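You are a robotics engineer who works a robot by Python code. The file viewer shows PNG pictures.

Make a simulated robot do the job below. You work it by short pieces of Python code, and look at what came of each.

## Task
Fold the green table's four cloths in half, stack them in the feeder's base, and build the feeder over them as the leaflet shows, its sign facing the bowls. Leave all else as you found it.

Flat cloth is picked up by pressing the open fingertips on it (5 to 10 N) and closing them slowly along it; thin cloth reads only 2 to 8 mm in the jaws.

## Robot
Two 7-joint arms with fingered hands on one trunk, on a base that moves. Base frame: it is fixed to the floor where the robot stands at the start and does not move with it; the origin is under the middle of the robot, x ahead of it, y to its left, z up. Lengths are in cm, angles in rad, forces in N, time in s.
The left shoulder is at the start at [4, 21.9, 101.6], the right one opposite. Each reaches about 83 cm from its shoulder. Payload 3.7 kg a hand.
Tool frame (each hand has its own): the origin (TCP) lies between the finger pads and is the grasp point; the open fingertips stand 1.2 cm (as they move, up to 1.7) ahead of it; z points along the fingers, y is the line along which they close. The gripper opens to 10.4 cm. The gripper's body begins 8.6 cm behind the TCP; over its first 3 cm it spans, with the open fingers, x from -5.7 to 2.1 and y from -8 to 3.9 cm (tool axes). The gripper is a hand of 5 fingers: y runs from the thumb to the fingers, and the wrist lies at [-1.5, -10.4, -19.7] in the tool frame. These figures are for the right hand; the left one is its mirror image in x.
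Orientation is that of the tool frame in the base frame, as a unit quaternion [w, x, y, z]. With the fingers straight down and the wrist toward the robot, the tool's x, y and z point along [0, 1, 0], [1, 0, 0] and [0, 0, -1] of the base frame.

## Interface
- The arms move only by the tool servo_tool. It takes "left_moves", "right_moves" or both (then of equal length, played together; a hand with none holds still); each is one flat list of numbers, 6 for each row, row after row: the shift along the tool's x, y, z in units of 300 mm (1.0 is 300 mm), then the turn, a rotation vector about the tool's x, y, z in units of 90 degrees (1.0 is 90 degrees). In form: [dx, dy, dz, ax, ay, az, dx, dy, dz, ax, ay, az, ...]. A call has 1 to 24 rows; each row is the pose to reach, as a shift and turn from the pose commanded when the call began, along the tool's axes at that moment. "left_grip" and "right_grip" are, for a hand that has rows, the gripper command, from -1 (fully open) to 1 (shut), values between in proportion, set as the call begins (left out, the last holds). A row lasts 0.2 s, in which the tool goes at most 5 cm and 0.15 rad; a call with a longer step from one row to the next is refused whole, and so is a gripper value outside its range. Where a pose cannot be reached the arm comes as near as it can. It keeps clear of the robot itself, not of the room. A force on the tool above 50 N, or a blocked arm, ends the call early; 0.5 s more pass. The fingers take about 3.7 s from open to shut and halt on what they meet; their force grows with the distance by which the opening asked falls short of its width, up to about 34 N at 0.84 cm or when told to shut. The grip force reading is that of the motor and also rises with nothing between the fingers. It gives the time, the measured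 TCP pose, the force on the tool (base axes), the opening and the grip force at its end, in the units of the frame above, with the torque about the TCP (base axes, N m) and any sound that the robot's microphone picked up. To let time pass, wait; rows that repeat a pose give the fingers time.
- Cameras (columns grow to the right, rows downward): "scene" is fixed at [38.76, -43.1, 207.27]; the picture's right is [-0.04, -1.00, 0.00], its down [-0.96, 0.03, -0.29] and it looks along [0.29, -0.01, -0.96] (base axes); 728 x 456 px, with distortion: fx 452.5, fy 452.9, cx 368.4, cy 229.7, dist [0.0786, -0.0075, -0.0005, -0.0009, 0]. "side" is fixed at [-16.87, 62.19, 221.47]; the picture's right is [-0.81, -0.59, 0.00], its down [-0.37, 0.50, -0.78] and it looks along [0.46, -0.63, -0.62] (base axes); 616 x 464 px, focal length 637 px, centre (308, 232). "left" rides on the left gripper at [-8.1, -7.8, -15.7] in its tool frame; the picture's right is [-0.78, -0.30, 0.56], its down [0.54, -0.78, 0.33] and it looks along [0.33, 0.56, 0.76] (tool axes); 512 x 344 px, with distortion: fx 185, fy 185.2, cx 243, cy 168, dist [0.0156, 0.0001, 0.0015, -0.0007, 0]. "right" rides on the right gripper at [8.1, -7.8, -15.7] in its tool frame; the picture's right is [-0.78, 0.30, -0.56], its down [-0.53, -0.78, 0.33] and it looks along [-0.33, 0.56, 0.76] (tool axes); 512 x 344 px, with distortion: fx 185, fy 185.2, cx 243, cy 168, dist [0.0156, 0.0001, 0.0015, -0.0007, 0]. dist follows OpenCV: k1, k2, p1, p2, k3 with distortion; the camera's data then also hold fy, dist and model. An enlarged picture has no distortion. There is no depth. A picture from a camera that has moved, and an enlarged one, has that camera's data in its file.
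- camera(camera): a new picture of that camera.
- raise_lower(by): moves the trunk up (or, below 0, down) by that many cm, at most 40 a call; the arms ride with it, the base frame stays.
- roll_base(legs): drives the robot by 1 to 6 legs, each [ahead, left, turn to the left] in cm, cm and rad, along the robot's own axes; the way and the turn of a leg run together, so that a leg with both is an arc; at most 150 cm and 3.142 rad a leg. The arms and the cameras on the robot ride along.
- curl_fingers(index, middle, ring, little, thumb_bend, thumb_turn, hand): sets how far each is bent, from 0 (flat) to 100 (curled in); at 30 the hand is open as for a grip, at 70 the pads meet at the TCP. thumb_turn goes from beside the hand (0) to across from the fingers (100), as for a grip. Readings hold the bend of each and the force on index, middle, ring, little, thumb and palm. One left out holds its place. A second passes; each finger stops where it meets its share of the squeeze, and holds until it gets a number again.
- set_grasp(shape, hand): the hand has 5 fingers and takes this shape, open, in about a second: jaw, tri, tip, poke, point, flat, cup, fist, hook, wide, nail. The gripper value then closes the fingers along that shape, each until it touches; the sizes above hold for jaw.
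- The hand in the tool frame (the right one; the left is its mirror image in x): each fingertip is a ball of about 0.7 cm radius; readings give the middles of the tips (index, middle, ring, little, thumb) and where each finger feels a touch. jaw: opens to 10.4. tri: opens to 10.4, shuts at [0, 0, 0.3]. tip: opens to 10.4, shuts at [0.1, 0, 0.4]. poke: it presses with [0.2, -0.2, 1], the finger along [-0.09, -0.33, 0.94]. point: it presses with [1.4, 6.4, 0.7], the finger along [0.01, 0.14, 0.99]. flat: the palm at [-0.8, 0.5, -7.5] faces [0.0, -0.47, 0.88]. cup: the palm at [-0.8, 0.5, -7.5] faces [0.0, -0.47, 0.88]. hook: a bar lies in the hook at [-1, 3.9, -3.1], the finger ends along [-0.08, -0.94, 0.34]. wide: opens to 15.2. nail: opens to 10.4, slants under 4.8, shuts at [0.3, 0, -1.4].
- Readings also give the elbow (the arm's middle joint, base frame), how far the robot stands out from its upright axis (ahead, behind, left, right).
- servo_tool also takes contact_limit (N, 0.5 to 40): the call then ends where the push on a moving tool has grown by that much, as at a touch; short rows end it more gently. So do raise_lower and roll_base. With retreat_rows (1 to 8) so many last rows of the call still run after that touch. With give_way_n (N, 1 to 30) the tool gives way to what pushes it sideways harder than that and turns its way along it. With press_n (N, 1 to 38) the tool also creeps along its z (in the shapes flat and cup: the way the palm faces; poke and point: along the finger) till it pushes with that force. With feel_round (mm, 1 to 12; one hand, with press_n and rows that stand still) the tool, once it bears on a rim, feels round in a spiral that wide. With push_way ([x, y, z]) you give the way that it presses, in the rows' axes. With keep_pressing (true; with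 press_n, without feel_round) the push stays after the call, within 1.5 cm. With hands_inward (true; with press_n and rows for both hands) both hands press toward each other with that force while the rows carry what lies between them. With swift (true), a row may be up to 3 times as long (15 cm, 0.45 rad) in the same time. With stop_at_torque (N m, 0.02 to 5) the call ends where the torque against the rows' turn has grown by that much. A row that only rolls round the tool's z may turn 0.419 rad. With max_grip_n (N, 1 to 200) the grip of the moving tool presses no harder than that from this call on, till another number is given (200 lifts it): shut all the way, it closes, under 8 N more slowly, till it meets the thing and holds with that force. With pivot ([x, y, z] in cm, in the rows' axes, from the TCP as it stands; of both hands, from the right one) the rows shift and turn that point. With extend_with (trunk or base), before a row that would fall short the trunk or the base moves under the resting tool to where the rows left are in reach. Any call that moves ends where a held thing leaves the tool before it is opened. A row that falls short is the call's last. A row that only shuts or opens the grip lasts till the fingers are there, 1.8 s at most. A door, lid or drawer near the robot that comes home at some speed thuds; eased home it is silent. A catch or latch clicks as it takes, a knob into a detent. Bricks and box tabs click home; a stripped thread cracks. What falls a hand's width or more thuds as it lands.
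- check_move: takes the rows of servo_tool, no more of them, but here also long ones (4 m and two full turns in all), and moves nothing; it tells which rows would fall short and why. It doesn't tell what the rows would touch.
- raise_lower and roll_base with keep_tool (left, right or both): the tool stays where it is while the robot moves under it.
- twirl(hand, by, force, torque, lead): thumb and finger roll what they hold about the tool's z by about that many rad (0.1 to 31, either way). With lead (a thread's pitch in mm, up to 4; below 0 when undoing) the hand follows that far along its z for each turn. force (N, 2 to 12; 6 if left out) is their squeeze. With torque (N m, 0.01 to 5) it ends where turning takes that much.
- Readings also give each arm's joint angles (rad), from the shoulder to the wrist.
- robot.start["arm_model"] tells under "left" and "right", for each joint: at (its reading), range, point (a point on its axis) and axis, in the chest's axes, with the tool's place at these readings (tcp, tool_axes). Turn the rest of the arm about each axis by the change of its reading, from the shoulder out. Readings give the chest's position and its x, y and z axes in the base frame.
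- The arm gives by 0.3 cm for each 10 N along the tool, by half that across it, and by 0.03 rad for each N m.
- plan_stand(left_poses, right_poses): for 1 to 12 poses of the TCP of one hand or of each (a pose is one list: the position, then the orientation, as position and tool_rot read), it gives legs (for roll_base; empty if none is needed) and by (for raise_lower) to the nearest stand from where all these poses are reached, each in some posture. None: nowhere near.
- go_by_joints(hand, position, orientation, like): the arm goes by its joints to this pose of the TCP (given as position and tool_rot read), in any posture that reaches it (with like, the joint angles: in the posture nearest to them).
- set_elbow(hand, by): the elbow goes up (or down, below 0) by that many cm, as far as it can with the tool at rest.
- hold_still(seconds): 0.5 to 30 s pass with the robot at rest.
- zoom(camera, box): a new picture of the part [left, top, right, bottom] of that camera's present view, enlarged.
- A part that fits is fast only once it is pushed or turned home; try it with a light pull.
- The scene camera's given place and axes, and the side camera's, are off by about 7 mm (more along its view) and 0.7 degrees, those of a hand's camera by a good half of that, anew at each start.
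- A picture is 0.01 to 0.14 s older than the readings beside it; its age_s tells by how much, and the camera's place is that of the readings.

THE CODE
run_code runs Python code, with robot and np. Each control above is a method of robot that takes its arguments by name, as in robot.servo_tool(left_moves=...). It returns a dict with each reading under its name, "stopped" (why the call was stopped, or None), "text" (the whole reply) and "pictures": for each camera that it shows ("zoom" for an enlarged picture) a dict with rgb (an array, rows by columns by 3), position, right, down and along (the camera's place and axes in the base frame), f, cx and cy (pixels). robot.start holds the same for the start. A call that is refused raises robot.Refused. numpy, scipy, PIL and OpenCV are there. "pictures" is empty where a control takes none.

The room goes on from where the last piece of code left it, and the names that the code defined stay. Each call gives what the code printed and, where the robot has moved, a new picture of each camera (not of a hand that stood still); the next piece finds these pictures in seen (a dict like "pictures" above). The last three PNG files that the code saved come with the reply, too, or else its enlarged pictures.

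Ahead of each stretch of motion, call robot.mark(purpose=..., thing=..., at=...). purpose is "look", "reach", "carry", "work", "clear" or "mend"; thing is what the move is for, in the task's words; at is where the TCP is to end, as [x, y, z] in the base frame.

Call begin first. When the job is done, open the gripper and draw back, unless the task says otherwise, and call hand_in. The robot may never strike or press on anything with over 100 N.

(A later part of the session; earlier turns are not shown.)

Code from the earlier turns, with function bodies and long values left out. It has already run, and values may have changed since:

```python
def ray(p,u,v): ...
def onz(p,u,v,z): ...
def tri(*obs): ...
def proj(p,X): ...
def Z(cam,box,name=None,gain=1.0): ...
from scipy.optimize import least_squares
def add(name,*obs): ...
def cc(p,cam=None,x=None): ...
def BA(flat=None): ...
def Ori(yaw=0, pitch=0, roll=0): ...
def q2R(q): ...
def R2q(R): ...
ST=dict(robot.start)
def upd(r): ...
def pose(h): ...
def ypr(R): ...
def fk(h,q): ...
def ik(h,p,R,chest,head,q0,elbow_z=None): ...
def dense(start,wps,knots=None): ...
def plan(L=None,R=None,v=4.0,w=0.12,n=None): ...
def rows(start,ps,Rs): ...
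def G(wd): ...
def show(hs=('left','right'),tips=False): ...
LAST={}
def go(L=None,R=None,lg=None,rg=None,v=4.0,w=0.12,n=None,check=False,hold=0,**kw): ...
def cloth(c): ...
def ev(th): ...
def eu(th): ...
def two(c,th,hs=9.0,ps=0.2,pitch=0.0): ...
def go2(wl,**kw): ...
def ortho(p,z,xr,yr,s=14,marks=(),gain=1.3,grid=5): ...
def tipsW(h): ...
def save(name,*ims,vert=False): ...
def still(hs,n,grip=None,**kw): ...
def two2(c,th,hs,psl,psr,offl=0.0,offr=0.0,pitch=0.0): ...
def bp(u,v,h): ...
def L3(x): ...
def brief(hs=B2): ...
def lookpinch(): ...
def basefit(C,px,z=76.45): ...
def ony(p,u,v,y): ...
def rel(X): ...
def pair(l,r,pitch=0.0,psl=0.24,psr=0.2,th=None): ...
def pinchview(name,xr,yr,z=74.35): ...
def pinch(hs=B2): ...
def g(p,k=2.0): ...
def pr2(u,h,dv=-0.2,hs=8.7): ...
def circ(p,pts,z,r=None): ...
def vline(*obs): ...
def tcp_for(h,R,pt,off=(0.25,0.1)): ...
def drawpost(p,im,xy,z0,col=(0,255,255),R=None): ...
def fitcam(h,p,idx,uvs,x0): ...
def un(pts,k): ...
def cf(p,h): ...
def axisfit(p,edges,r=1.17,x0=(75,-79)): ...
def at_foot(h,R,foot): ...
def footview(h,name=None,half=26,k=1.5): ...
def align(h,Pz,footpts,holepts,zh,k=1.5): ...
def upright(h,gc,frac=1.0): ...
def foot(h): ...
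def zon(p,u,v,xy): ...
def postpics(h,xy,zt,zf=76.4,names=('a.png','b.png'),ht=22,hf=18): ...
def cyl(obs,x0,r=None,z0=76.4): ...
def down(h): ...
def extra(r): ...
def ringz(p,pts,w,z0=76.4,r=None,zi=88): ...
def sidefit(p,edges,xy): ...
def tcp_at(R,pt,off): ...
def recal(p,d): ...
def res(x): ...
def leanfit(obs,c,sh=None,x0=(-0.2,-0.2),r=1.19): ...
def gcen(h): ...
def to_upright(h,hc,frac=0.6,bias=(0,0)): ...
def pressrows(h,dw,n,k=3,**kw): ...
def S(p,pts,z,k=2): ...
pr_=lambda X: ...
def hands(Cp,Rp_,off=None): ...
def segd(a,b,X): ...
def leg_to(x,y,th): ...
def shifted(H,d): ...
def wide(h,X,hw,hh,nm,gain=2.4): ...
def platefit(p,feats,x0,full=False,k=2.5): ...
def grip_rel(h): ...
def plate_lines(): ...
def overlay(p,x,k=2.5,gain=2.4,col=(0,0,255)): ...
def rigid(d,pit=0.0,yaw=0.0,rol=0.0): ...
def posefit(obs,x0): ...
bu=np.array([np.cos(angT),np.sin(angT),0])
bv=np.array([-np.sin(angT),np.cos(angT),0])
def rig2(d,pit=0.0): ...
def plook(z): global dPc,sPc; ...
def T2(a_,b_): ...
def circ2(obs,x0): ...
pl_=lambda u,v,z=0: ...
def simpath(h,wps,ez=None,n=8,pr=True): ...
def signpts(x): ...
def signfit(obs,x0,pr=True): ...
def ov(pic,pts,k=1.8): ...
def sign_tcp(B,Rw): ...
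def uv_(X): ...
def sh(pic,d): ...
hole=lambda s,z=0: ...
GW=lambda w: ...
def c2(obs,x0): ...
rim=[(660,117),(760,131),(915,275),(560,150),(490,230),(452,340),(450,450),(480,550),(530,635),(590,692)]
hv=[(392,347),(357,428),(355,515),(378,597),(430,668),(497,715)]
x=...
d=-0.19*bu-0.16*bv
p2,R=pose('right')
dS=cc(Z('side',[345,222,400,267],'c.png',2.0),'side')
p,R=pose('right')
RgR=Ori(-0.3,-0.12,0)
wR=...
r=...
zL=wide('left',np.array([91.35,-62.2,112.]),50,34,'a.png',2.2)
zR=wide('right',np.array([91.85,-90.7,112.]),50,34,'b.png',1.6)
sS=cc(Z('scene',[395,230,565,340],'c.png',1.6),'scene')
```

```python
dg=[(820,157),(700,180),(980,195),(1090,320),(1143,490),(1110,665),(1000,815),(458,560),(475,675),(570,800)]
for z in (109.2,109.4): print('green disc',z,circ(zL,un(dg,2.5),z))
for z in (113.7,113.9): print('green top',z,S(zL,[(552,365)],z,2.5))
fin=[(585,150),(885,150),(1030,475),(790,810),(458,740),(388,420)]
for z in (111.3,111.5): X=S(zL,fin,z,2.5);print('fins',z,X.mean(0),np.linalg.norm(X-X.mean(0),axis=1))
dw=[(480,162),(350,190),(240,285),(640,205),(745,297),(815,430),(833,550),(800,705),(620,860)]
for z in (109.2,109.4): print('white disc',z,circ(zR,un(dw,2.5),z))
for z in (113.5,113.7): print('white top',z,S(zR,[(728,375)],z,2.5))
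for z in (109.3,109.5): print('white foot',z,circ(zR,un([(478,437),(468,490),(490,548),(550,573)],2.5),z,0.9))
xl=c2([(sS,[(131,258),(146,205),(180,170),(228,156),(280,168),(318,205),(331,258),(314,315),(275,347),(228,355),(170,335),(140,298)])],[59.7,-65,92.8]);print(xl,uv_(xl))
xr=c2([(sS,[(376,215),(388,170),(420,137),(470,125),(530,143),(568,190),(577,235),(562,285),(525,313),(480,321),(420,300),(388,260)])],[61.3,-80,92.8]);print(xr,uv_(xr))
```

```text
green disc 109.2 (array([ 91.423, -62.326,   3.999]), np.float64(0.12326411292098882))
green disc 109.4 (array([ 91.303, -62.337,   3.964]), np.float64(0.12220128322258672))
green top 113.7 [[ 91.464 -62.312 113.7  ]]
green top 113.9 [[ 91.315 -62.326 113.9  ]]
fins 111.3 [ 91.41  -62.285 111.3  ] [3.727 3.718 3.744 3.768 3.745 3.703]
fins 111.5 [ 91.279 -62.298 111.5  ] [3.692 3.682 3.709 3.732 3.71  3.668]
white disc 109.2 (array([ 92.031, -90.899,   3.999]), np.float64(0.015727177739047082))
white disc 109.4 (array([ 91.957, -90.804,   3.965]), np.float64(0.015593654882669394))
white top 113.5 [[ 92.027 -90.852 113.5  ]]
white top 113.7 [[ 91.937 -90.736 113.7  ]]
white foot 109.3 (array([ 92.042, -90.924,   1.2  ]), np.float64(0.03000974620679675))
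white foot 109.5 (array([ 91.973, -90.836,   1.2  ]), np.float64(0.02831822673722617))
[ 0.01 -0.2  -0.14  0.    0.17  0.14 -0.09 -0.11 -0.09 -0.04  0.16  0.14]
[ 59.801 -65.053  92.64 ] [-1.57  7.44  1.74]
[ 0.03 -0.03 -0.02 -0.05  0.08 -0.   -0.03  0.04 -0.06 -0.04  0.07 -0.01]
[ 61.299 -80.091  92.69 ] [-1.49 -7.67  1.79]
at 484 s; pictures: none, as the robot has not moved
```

```python
kL=np.array([91.34,-62.33,112.68]);kR=np.array([91.98,-90.83,112.1])
RgL=Ori(-0.52,-0.165,0);RgR=Ori(-0.3,-0.1,0)
tL=tcp_at(RgL,kL,[0,-0.1,0.38]);tR=tcp_at(RgR,kR,[0,-0.1,0.38]);print(tL,tR)
robot.mark(purpose='reach',thing='inserts',at=[float(x) for x in tL])
r=go(L=[(tL+[0,0,2.5],RgL),(tL,RgL)],R=[(tR+[0,0,2.5],RgR),(tR,RgR)],lg=G(3.8),rg=G(3.6),n=13,max_grip_n=7);show(tips=True)
for h,k in (('left',kL),('right',kR)):
    p,R=pose(h);print(h,R.inv().apply(k-p))
zL=wide('left',kL,50,34,'a.png',2.2)
zR=wide('right',kR,50,34,'b.png',1.6)
Z('side',[295,125,335,162],'c.png',1.6)
```

```text
[ 91.371 -62.348 113.071] [ 92.039 -90.848 112.488]
t 487.6 stopped None robot [27.01, -41.34, -0.075] chest [27.15, -41.92, 120.26]
left [ 91.28 -62.29 113.33] ypr [-0.519 -0.162 -0.004] F [-1.0, 0.3, 5.9] T [0.05, 0.12, 0.01] w 3.63 gf 0.0 elbow [61.52, -31.7, 126.09]
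   q [1.758, -0.237, -1.482, 0.618, 1.283, -1.009, 0.503] ff [0.0, 0.0, 0.0, 0.1, 5.5, 0.0]
   tips [[-0.89, 2.62, 0.38], [0.91, 2.55, 0.36], [2.48, -0.68, -5.48], [3.62, -0.79, -6.07], [0.06, -2.62, 0.28]]
right [ 91.96 -90.82 112.51] ypr [-0.299 -0.103  0.001] F [-0.4, 0.3, 0.1] T [-0.04, -0.05, -0.03] w 3.76 gf 0.0 elbow [52.31, -85.6, 120.09]
   q [1.515, 0.73, -0.932, 0.881, 0.937, -1.265, 0.253] ff [0.1, 0.0, 0.1, 0.1, 0.0, 0.1]
   tips [[0.97, 2.45, 0.38], [-0.94, 2.54, 0.44], [-2.46, -0.66, -5.52], [-3.57, -0.83, -6.18], [0.04, -2.57, 0.26]]
left [-0.002 -0.034  0.653]
right [-0.004 -0.02   0.41 ]
at 488 s; pictures: scene, right, left, side, a.png, b.png, c.png
```

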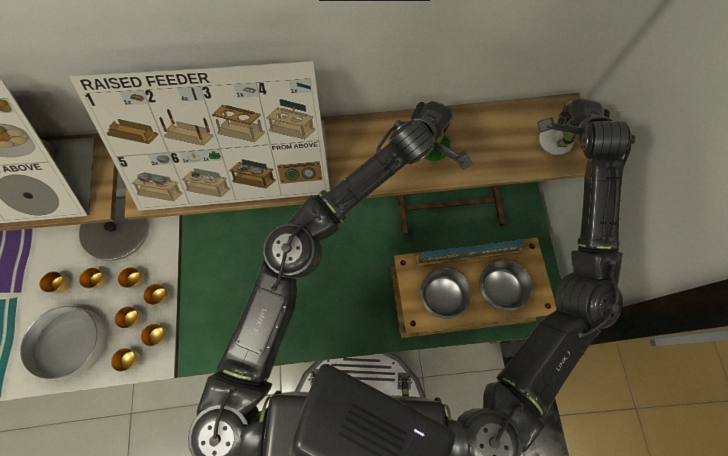

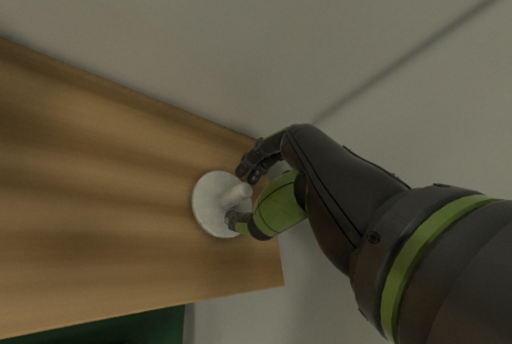

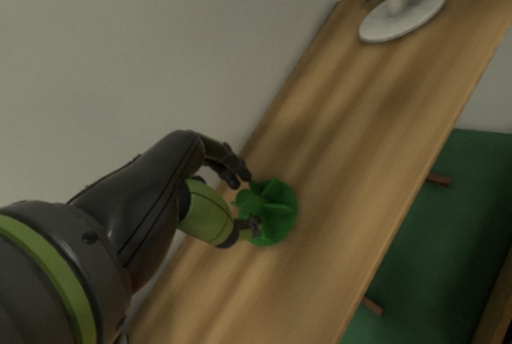

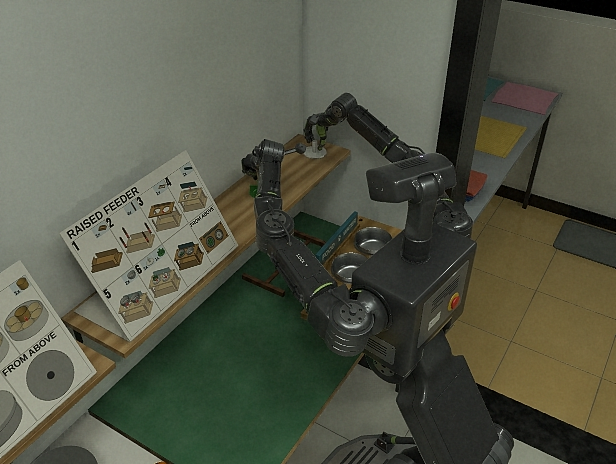

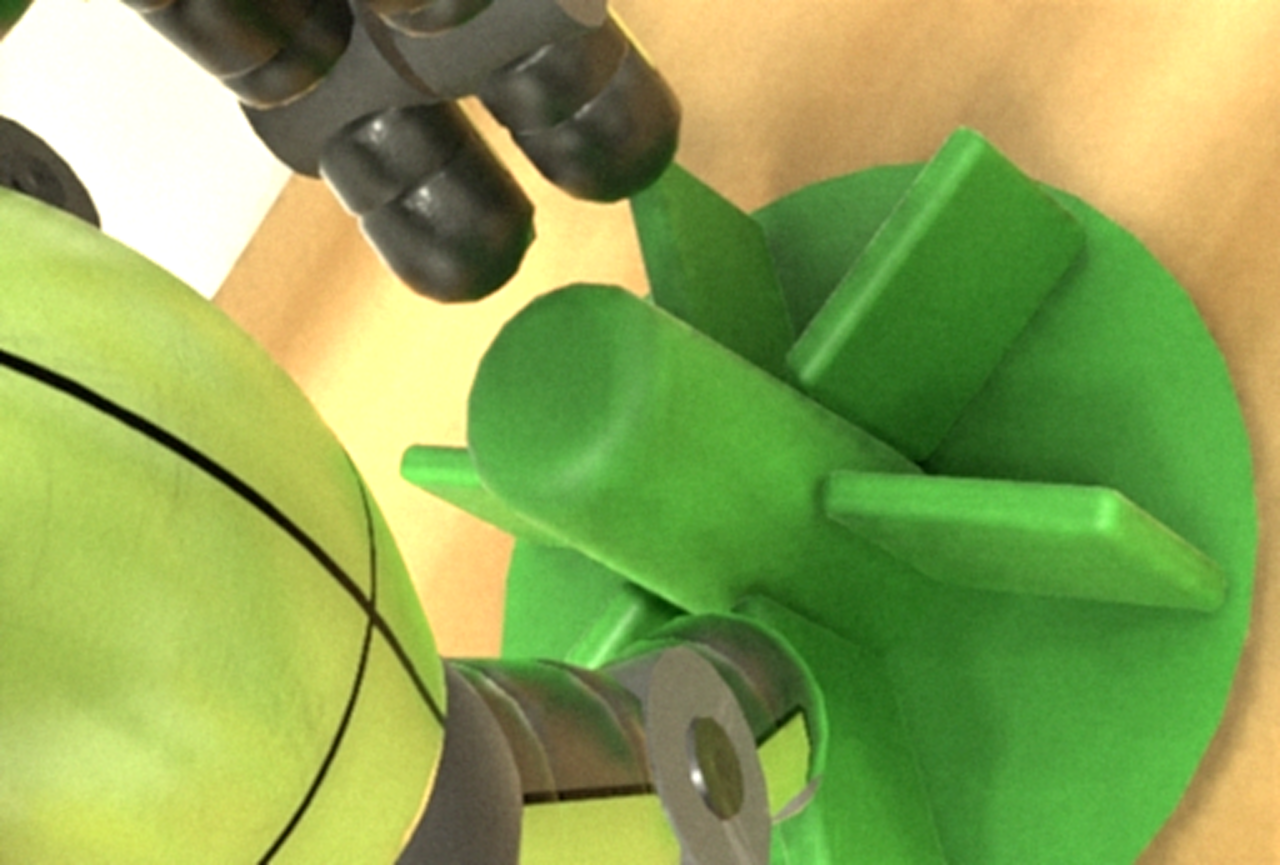

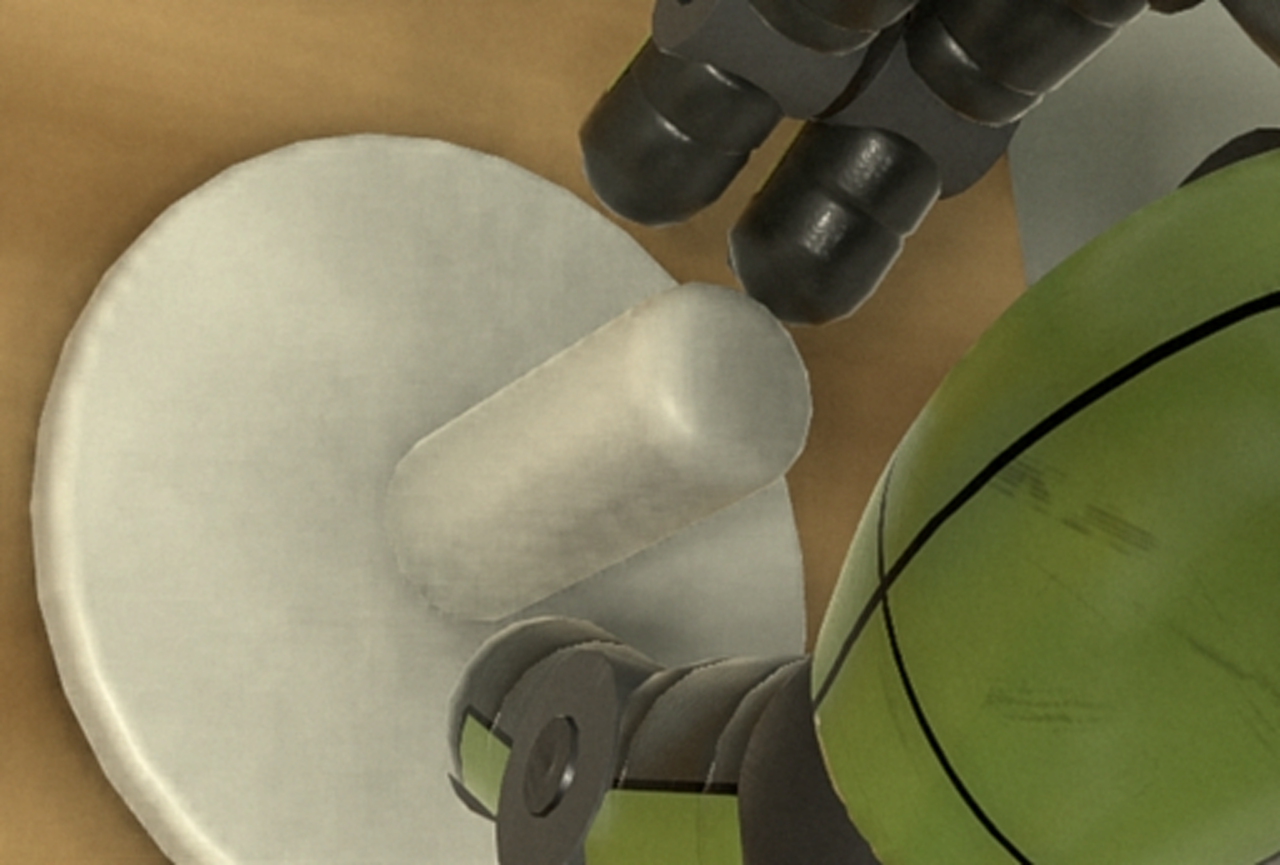

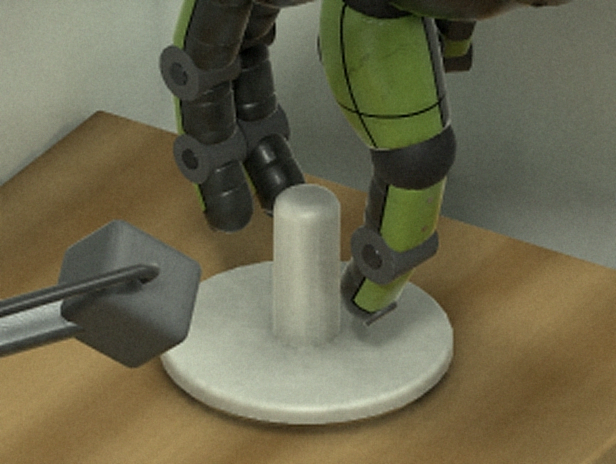

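```python
print(LAST['r'].get('left_touch'))
for z in (111.3,111.5,111.7,111.9):
    X=S(zL,[(965,137),(1107,505),(410,462)],z,2.5);print(z,(X[1]+X[2])/2,np.linalg.norm(X[1]-X[2])/2)
for z in (113.7,113.9,114.1,114.3): print(S(zL,[(548,380)],z,2.5))
dg=[(900,163),(770,205),(1060,195),(1180,290),(1250,450),(1252,620),(1205,770),(1145,858),(503,620)]
for z in (109.2,109.4,109.6): print('green disc',z,circ(zL,un(dg,2.5),z))
dw=[(370,133),(220,172),(105,275),(560,187),(670,275),(790,510),(806,620)]
for z in (109.2,109.4): print('white disc',z,circ(zR,un(dw,2.5),z))
for z in (113.3,113.5,113.7): print('white top',z,S(zR,[(738,372)],z,2.5))
print(tipsW('left'),tipsW('right'))
```

```text
[None, None, None, None, [-0.17, -2.9, 1.17]]
111.3 [ 91.482 -62.304 111.3  ] 3.727873974093241
111.5 [ 91.321 -62.324 111.5  ] 3.6824590210779973
111.7 [ 91.16  -62.344 111.7  ] 3.637044068062752
111.9 [ 90.999 -62.364 111.9  ] 3.5916291150475055
[[ 91.589 -62.299 113.7  ]]
[[ 91.399 -62.323 113.9  ]]
[[ 91.209 -62.347 114.1  ]]
[[ 91.019 -62.371 114.3  ]]
green disc 109.2 (array([ 91.428, -62.254,   4.047]), np.float64(0.0452040087262473))
green disc 109.4 (array([ 91.286, -62.272,   4.003]), np.float64(0.044715763944214615))
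green disc 109.6 (array([ 91.144, -62.291,   3.96 ]), np.float64(0.04422751916956624))
white disc 109.2 (array([ 91.977, -90.82 ,   4.034]), np.float64(0.023484143507274347))
white disc 109.4 (array([ 91.894, -90.705,   3.99 ]), np.float64(0.023225747082072257))
white top 113.3 [[ 92.146 -90.964 113.3  ]]
white top 113.5 [[ 92.036 -90.814 113.5  ]]
white top 113.7 [[ 91.927 -90.663 113.7  ]]
[[ 93.135 -64.377 113.381]
 [ 93.967 -62.779 113.383]
 [ 91.172 -59.347 118.619]
 [ 91.562 -58.255 119.179]
 [ 89.104 -60.978 112.63 ]] [[ 94.612 -90.621 112.385]
 [ 94.142 -92.475 112.332]
 [ 90.065 -92.817 117.93 ]
 [ 89.512 -93.809 118.568]
 [ 89.554 -90.037 111.987]]
at 488 s; pictures: none, as the robot has not moved
```

```python
pL,RL=pose('left');pR_,RR_=pose('right')
r=go(L=[(pL+[0,0,0.33],RL)],R=[(pR_+[0,0.04,0.01],RR_)],n=2,hold=7,lg=1.0,rg=1.0,max_grip_n=7);show(tips=True);print(r.get('left_touch'),r.get('right_touch'))
zL=wide('left',kL,50,34,'a.png',2.0)
zR=wide('right',kR,50,34,'b.png',1.6)
Z('side',[295,125,335,162],'c.png',1.6)
```

```text
t 490.6 stopped None robot [27.01, -41.34, -0.075] chest [27.27, -41.94, 120.25]
left [ 91.31 -62.21 113.4 ] ypr [-0.519 -0.165 -0.003] F [-0.3, -0.3, 0.3] T [0.03, -0.01, 0.03] w 1.31 gf 6.5 elbow [61.6, -31.49, 126.19]
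   q [1.759, -0.23, -1.484, 0.632, 1.278, -1.011, 0.511] ff [2.8, 3.1, 0.0, 0.0, 5.3, 0.1]
   tips [[-0.87, 1.26, 0.43], [0.83, 1.24, 0.41], [2.51, -0.55, -6.52], [3.64, -0.47, -7.01], [-0.09, -1.57, 0.34]]
right [ 92.01 -90.75 112.52] ypr [-0.299 -0.103  0.001] F [-0.6, 0.1, 0.0] T [-0.01, -0.08, -0.02] w 0.98 gf 7.4 elbow [52.31, -85.6, 120.09]
   q [1.515, 0.73, -0.932, 0.887, 0.937, -1.267, 0.255] ff [3.6, 3.4, 0.0, 0.0, 6.5, 0.1]
   tips [[0.94, 1.07, 0.41], [-0.8, 0.92, 0.37], [-2.46, -0.57, -6.42], [-3.59, -0.59, -7.01], [-0.1, -1.5, 0.24]]
[[-0.52, 0.84, 0.27], [0.49, 0.72, 0.35], None, None, [-0.04, -1.11, 0.4]] [[0.59, 0.63, 0.42], [-0.44, 0.57, 0.41], None, None, [0.13, -1.0, 0.29]]
at 491 s; pictures: scene, right, left, side, a.png, b.png, c.png
```

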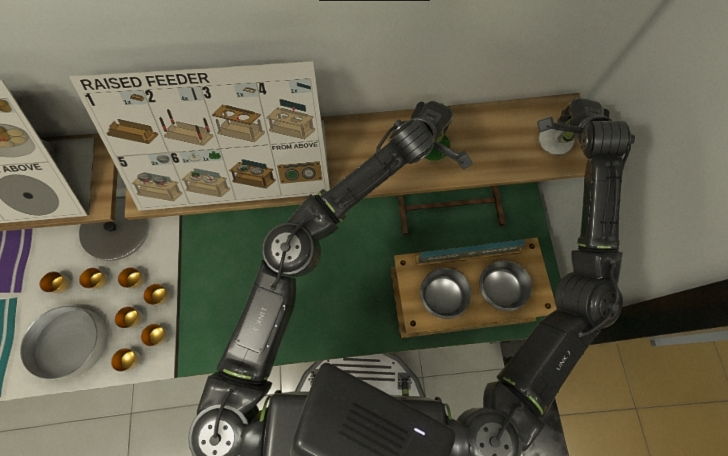

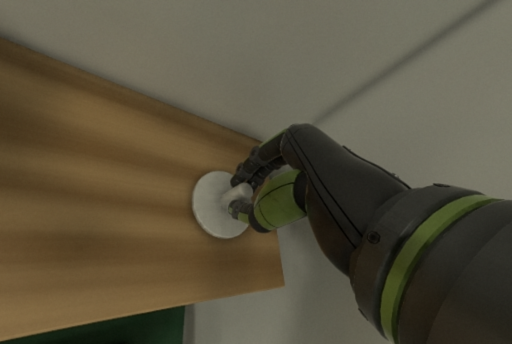

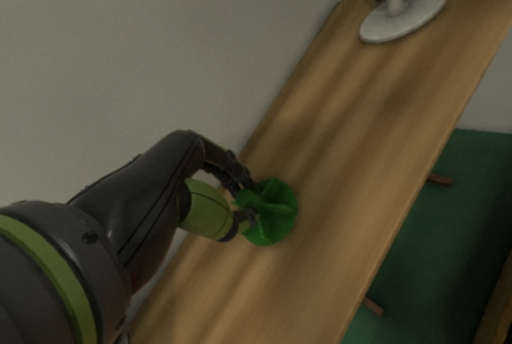

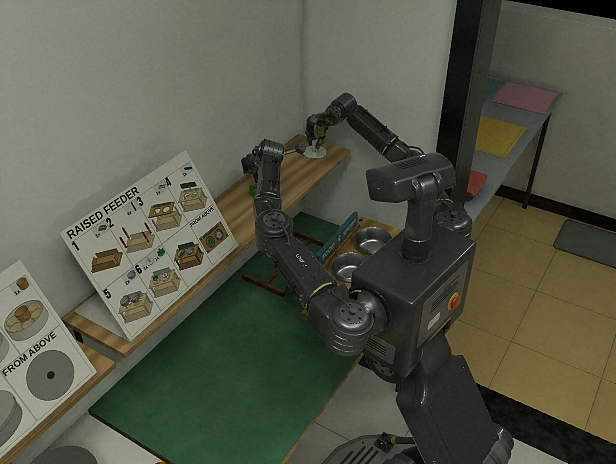

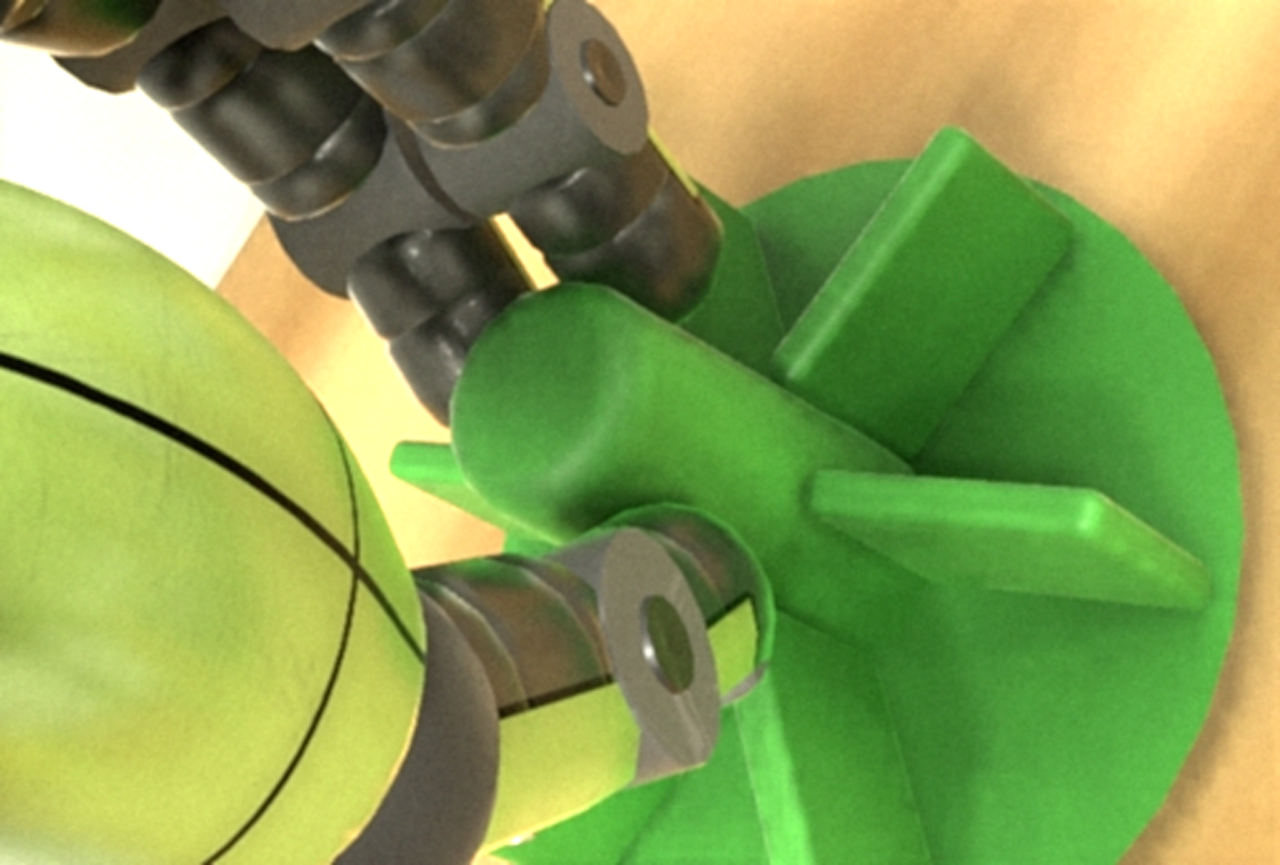

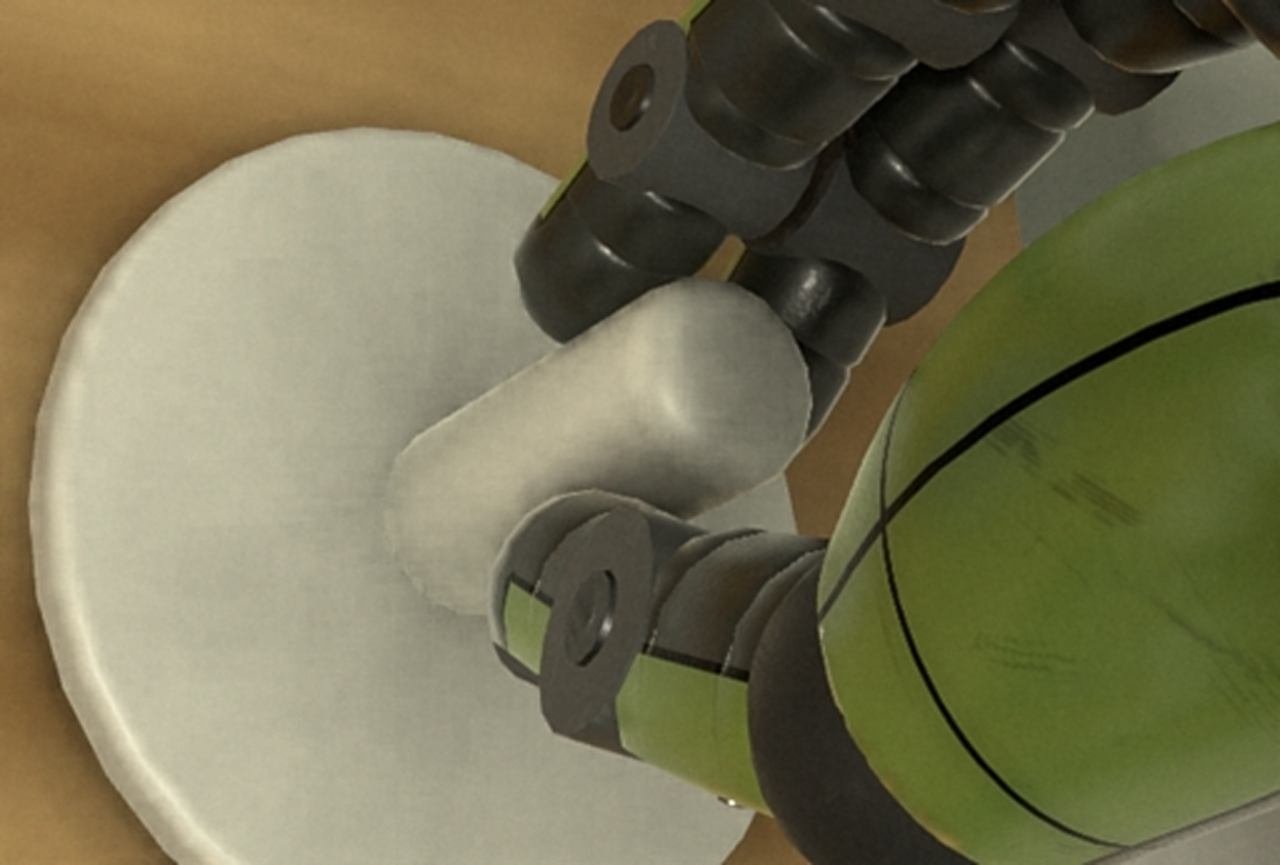

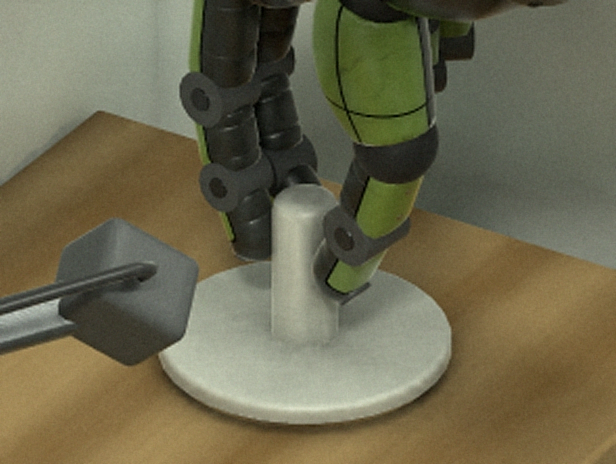

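```python
pL,RL=pose('left');pR_,RR_=pose('right')
RqL=Ori(-0.7,-0.14,0);RqR=Ori(0.2,-0.1,0)
hL=np.array([59.8,-65.0,0])+[-0.55,-0.45,0];hRr=np.array([61.3,-80.05,0])+[-0.33,-0.25,0]
tL=tcp_at(RqL,hL+[0,0,97.6],[0,-0.15,0.38]);tR=tcp_at(RqR,hRr+[0,0,96.8],[0,-0.2,0.38])
wL=[(pL+[-0.4,0,2.0],RL),(np.array([81,-62.5,116.8]),Ori(-0.56,-0.16,0)),(np.array([68.5,-64,111.5]),Ori(-0.65,-0.15,0)),(tL+[0.7,0,4.5],RqL),(tL,RqL)]
wR=[(pR_+[-0.4,0.1,2.0],RR_),(np.array([81.5,-87.3,116]),Ori(-0.12,-0.1,0)),(np.array([70,-83.2,110.7]),Ori(0.08,-0.1,0)),(tR+[0.7,-0.2,4.5],RqR),(tR,RqR)]
o=simpath('right',wR+[(tR-[0,0,5.5],RqR)],n=1);o=simpath('left',wL+[(tL-[0,0,5.5],RqL)],n=1)
r=go(L=wL,R=wR,check=True,v=3.0)
if 'every row is in reach' in r['text']:
    robot.mark(purpose='carry',thing='inserts',at=[float(x) for x in tL-[0,0,6]])
    r=go(L=wL,R=wR,v=3.0);show(tips=True)
    zL=wide('left',pose('left')[0]+[0,0,-4],85,57,'a.png',1.6)
    zR=wide('right',pose('right')[0]+[0,0,-4],85,57,'b.png',1.4)
    dS=cc(Z('side',[315,210,405,285],'c.png',1.8),'side')
```

```text
[ 91.6 -90.6 114.5] e 0.0 elb [ 52.7 -85.8 120.9] wr [ 79.3 -88.5 133.1] q [ 1.54  0.73 -0.93  0.89  0.94 -1.3   0.25]
[ 81.5 -87.3 116. ] e 0.0 elb [ 44.5 -92.  119.2] wr [ 69.  -87.3 134.6] q [ 1.42  1.06 -0.86  1.47  1.16 -1.43  0.33]
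[ 70.  -83.2 110.7] e 0.0 elb [ 31.7 -95.6 120.3] wr [ 57.8 -85.7 129.3] q [ 1.27  1.49 -0.94  1.99  1.43 -1.17  0.37]
[ 61.8 -80.5 101.7] e 0.0 elb [ 22.7 -94.8 123.2] wr [ 50.  -84.4 120.3] q [ 1.16  1.8  -1.22  2.29  1.37 -0.75  0.34]
[ 61.1 -80.3  97.2] e 0.0 elb [ 23.  -94.8 123.1] wr [ 49.3 -84.2 115.8] q [ 1.1   1.79 -1.35  2.3   1.19 -0.62  0.44]
[ 61.1 -80.3  91.7] e 0.0 elb [ 24.8 -95.3 122. ] wr [ 49.3 -84.2 110.3] q [ 1.05  1.73 -1.51  2.25  0.91 -0.49  0.61]
[ 90.9 -62.2 115.4] e 0.0 elb [ 61.6 -32.  127.1] wr [ 79.9 -54.1 133.1] q [ 1.79 -0.25 -1.47  0.61  1.3  -1.04  0.49]
[ 81.  -62.5 116.8] e 0.0 elb [ 62.8 -26.2 129.3] wr [ 70.4 -54.1 134.6] q [ 1.85 -0.06 -1.48  1.21  1.21 -1.19  0.88]
[ 68.5 -64.  111.5] e 0.0 elb [ 63.2 -25.8 128.2] wr [ 58.8 -54.8 129.4] q [ 1.82 -0.04 -1.51  1.66  1.08 -1.28  1.24]
[ 60.  -65.5 102.5] e 0.0 elb [ 63.1 -29.4 124. ] wr [ 51.  -55.9 120.6] q [ 1.7  -0.16 -1.65  1.85  0.87 -1.34  1.52]
[ 59.3 -65.5  98. ] e 0.0 elb [ 63.1 -30.1 121.4] wr [ 50.3 -55.9 116.1] q [ 1.62 -0.18 -1.74  1.85  0.77 -1.32  1.58]
[ 59.3 -65.5  92.5] e 0.0 elb [ 62.9 -30.5 118.2] wr [ 50.3 -55.9 110.6] q [ 1.52 -0.2  -1.86  1.81  0.64 -1.27  1.64]
20 rows; every row is in reach
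left fingertips at the last pose, as now bent (base frame): [[59.8, -67.1, 97.7], [60.9, -65.7, 97.7], [59.9, -62.8, 104.2], [60.6, -61.8, 104.7], [58.1, -64.7, 97.4]]
right fingertips at the last pose, as now bent (base frame): [[62.0, -79.3, 97.0], [62.1, -81.0, 97.0], [60.4, -83.1, 103.6], [60.5, -84.2, 104.2], [59.6, -80.7, 96.9]]
t 495.7 stopped None robot [27.01, -41.34, -0.075] chest [27.0, -41.98, 120.19]
left [ 59.32 -65.61  97.88] ypr [-0.702 -0.14   0.001] F [-0.8, 0.1, 0.1] T [0.01, -0.07, 0.05] w 1.22 gf 6.5 elbow [62.68, -29.2, 116.5]
   q [1.456, -0.152, -1.63, 1.85, 0.668, -1.431, 1.442] ff [3.3, 3.7, 0.1, 0.0, 6.1, 0.0]
   tips [[-0.87, 1.23, 0.4], [0.81, 1.24, 0.41], [2.49, -0.39, -6.47], [3.64, -0.47, -7.01], [-0.09, -1.57, 0.34]]
right [ 61.07 -80.39  97.31] ypr [ 0.197 -0.098  0.003] F [-0.5, 0.4, 0.0] T [-0.05, -0.05, -0.06] w 0.88 gf 7.2 elbow [23.01, -94.8, 123.8]
   q [0.955, 1.794, -1.204, 2.297, 1.196, -0.604, 0.456] ff [5.3, 1.1, 0.0, 0.0, 5.8, 0.0]
   tips [[0.93, 1.23, 0.52], [-0.9, 0.64, 0.23], [-2.44, -0.5, -6.45], [-3.73, -0.49, -7.14], [-0.1, -1.5, 0.24]]
at 496 s; pictures: scene, right, left, side, a.png, b.png, c.png
```

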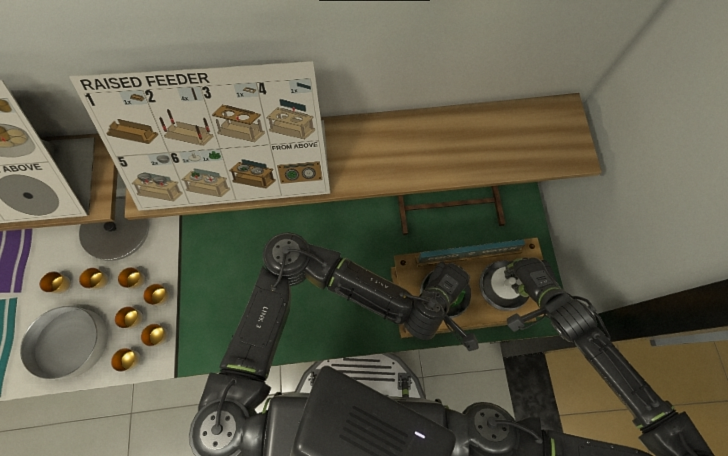

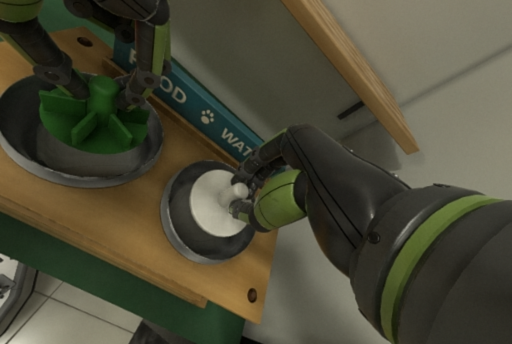

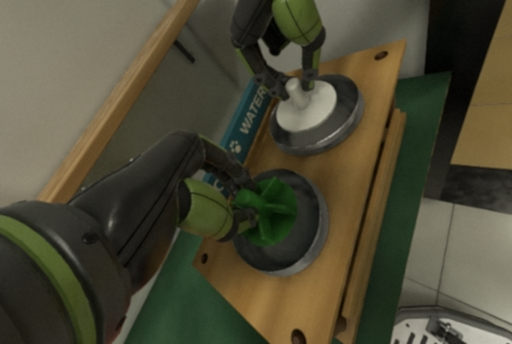

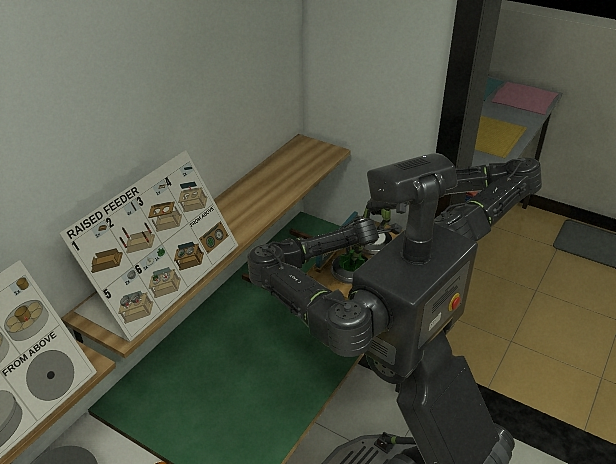

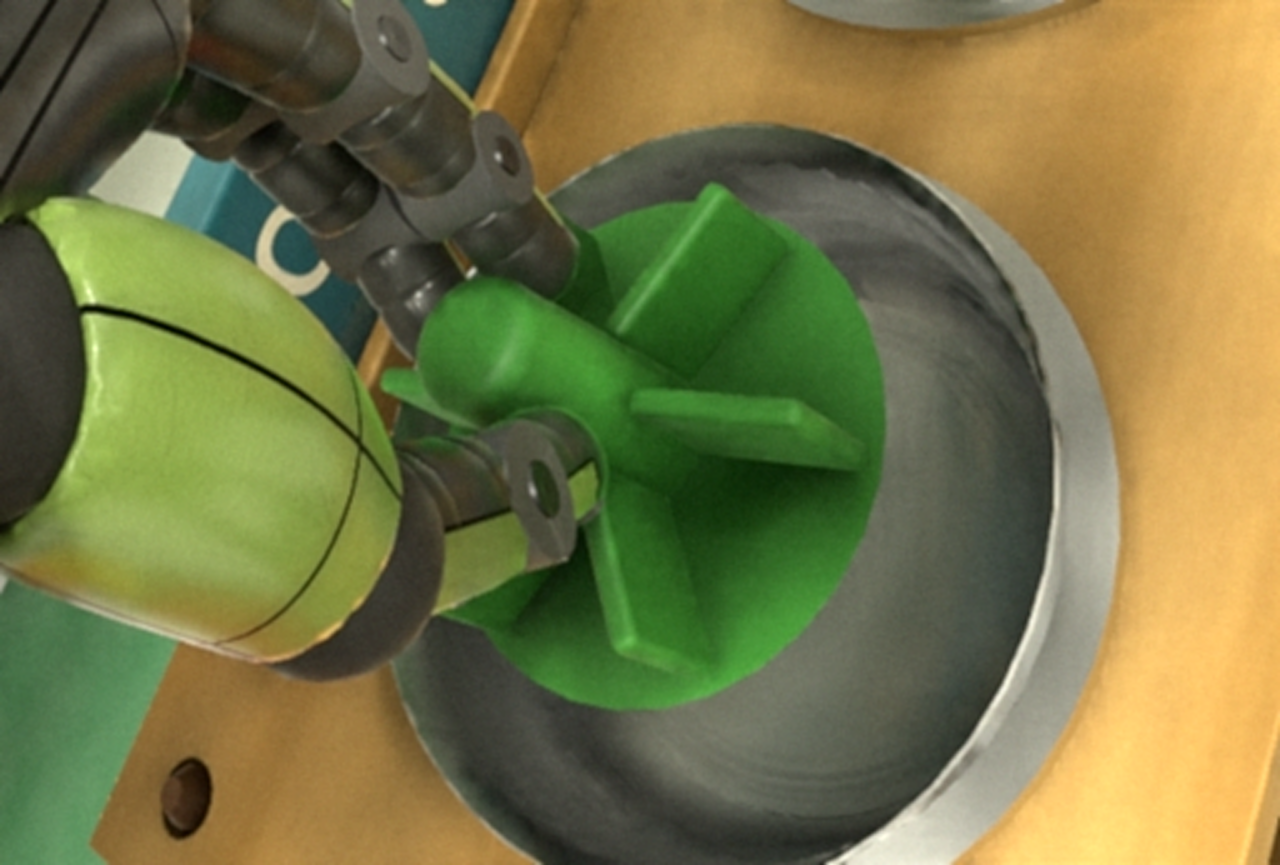

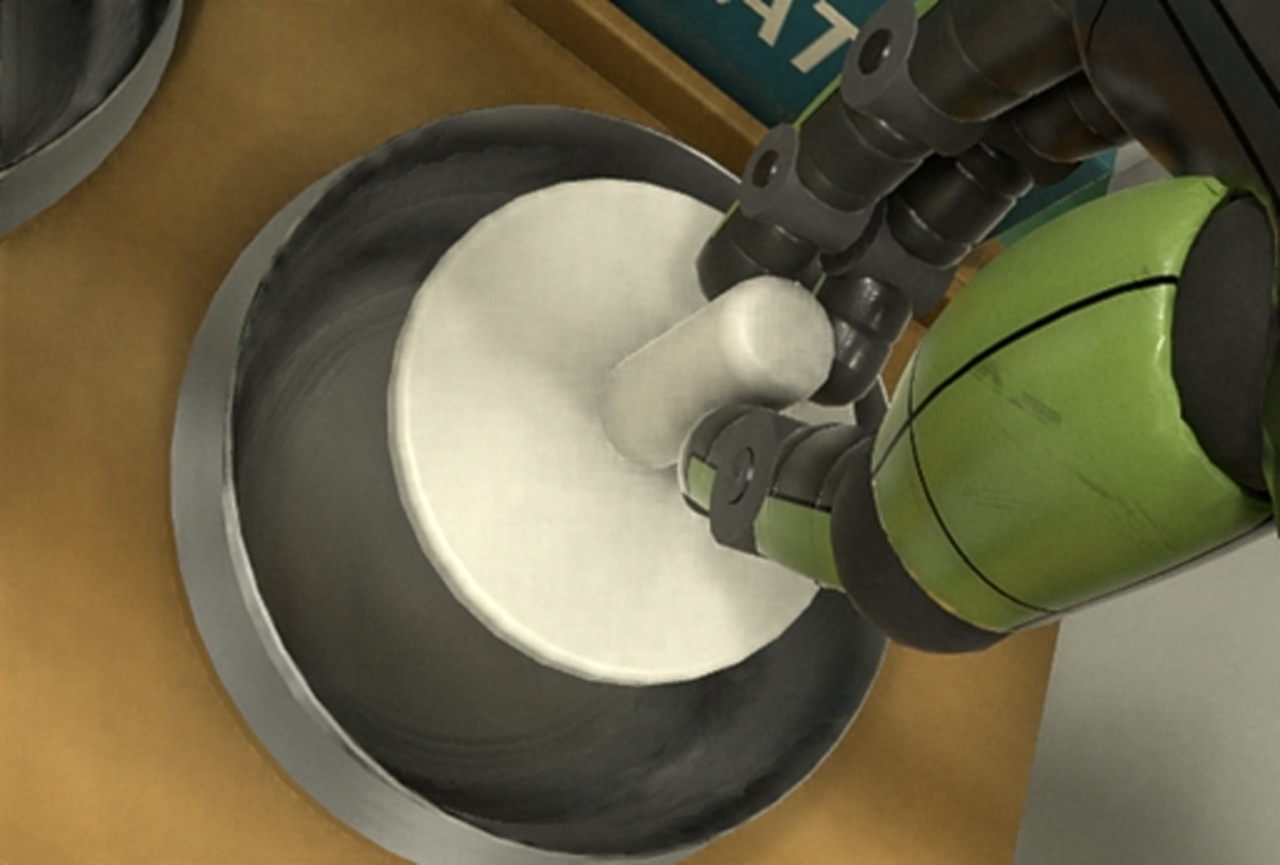

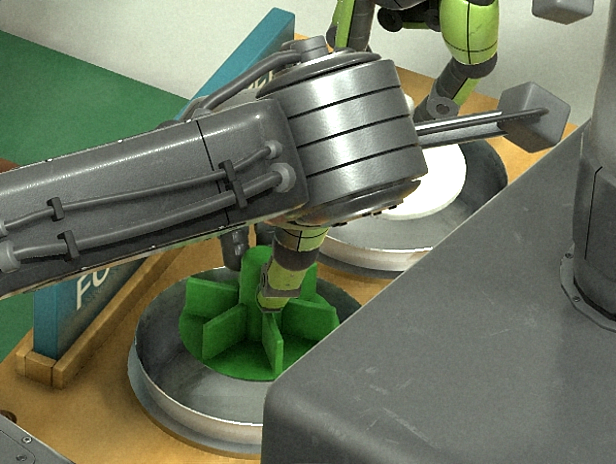

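```python
def cz(pic,pts,r,z0):
    def res(x):
        X=S(pic,pts,x[2],2.5);return np.linalg.norm(X[:,:2]-x[:2],axis=1)-r
    X=S(pic,pts,z0,2.5);s=least_squares(res,[*X[:,:2].mean(0),z0]);return s.x,np.abs(s.fun).max().round(2)
bl,e=cz(zL,[(760,123),(640,145),(555,192),(900,165),(1000,270),(1050,400),(1052,560),(1000,710),(900,825),(410,720),(500,838)],6.07,93);print('L rim',bl,e)
gl,e=cz(zL,[(670,203),(600,225),(800,232),(865,320),(886,420),(865,535),(800,640),(720,695),(630,711),(530,680)],3.98,94);print('green',gl,e)
br,e=cz(zR,[(540,104),(650,127),(735,180),(400,135),(290,235),(238,360),(228,500),(265,630),(345,750),(470,830),(620,858),(780,800),(870,690)],6.07,92.7);print('R rim',br,e)
wr,e=cz(zR,[(600,178),(700,200),(500,205),(425,285),(395,400),(420,520),(500,625),(620,681),(730,665),(810,600)],3.98,94);print('white',wr,e)
print(gl-bl,wr-br,pose('left')[0]-gl,pose('right')[0]-wr)
```

```text
L rim [ 59.169 -65.313  93.1  ] 0.05
green [ 59.217 -65.564  94.006] 0.06
R rim [ 60.986 -80.281  92.799] 0.06
white [ 60.949 -80.06   94.146] 0.1
[ 0.048 -0.251  0.906] [-0.037  0.222  1.347] [ 0.103 -0.046  3.874] [ 0.121 -0.33   3.164]
at 496 s; pictures: none, as the robot has not moved
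```

```python
pL,RL=pose('left');pR_,RR_=pose('right')
dL=np.array([-0.05,0.25,0]);dR_=np.array([0.04,-0.2,0])
r=go(L=[(pL+dL+[0,0,-2],RL),(pL+dL+[0,0,-5.9],RL)],R=[(pR_+dR_+[0,0,-2.2],RR_),(pR_+dR_+[0,0,-6.25],RR_)],v=0.5,contact_limit=1.8);show(tips=True)
print(pose('left')[0]-pL,pose('right')[0]-pR_)
zL=wide('left',pose('left')[0]+[0,0,-1],95,64,'a.png',1.6)
zR=wide('right',pose('right')[0]+[0,0,-1],95,64,'b.png',1.4)
dS=cc(Z('side',[315,210,405,285],'c.png',1.8),'side')
```

```text
STOPPED stopped in row 14 (right hand): the force on the tool changed by as much as was asked; the commanded pose now lies on the row's line, as far along as the tool got
t 499.0 stopped stopped in row 14 (right hand): the force on the tool changed by as much as was asked; the commanded pose now lies on the row's line, as far along as the tool got robot [27.01, -41.34, -0.075] chest [27.03, -42.01, 120.14]
left [ 59.36 -65.39  92.89] ypr [-0.702 -0.142  0.002] F [-0.3, 0.3, 0.1] T [0.0, -0.01, 0.0] w 1.25 gf 6.7 elbow [61.11, -28.28, 108.99]
   q [1.206, -0.127, -1.613, 1.824, 0.457, -1.459, 1.323] ff [3.5, 3.8, 0.1, 0.0, 6.4, 0.0]
   tips [[-0.87, 1.23, 0.4], [0.81, 1.24, 0.41], [2.49, -0.39, -6.47], [3.64, -0.47, -7.01], [-0.09, -1.57, 0.34]]
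right [ 61.14 -80.63  92.05] ypr [ 0.197 -0.098  0.003] F [-0.8, 0.4, 0.3] T [-0.07, -0.08, -0.08] w 0.86 gf 6.2 elbow [24.6, -95.21, 122.51]
   q [0.899, 1.731, -1.333, 2.244, 0.951, -0.49, 0.597] ff [5.5, 0.3, 0.0, 0.0, 5.6, 0.0]
   tips [[0.9, 1.12, 0.44], [-0.88, 0.67, 0.31], [-2.44, -0.5, -6.45], [-3.73, -0.49, -7.14], [-0.1, -1.5, 0.24]]
[ 0.04  0.22 -4.99] [ 0.07 -0.24 -5.26]
at 499 s; pictures: scene, right, left, side, a.png, b.png, c.png
```

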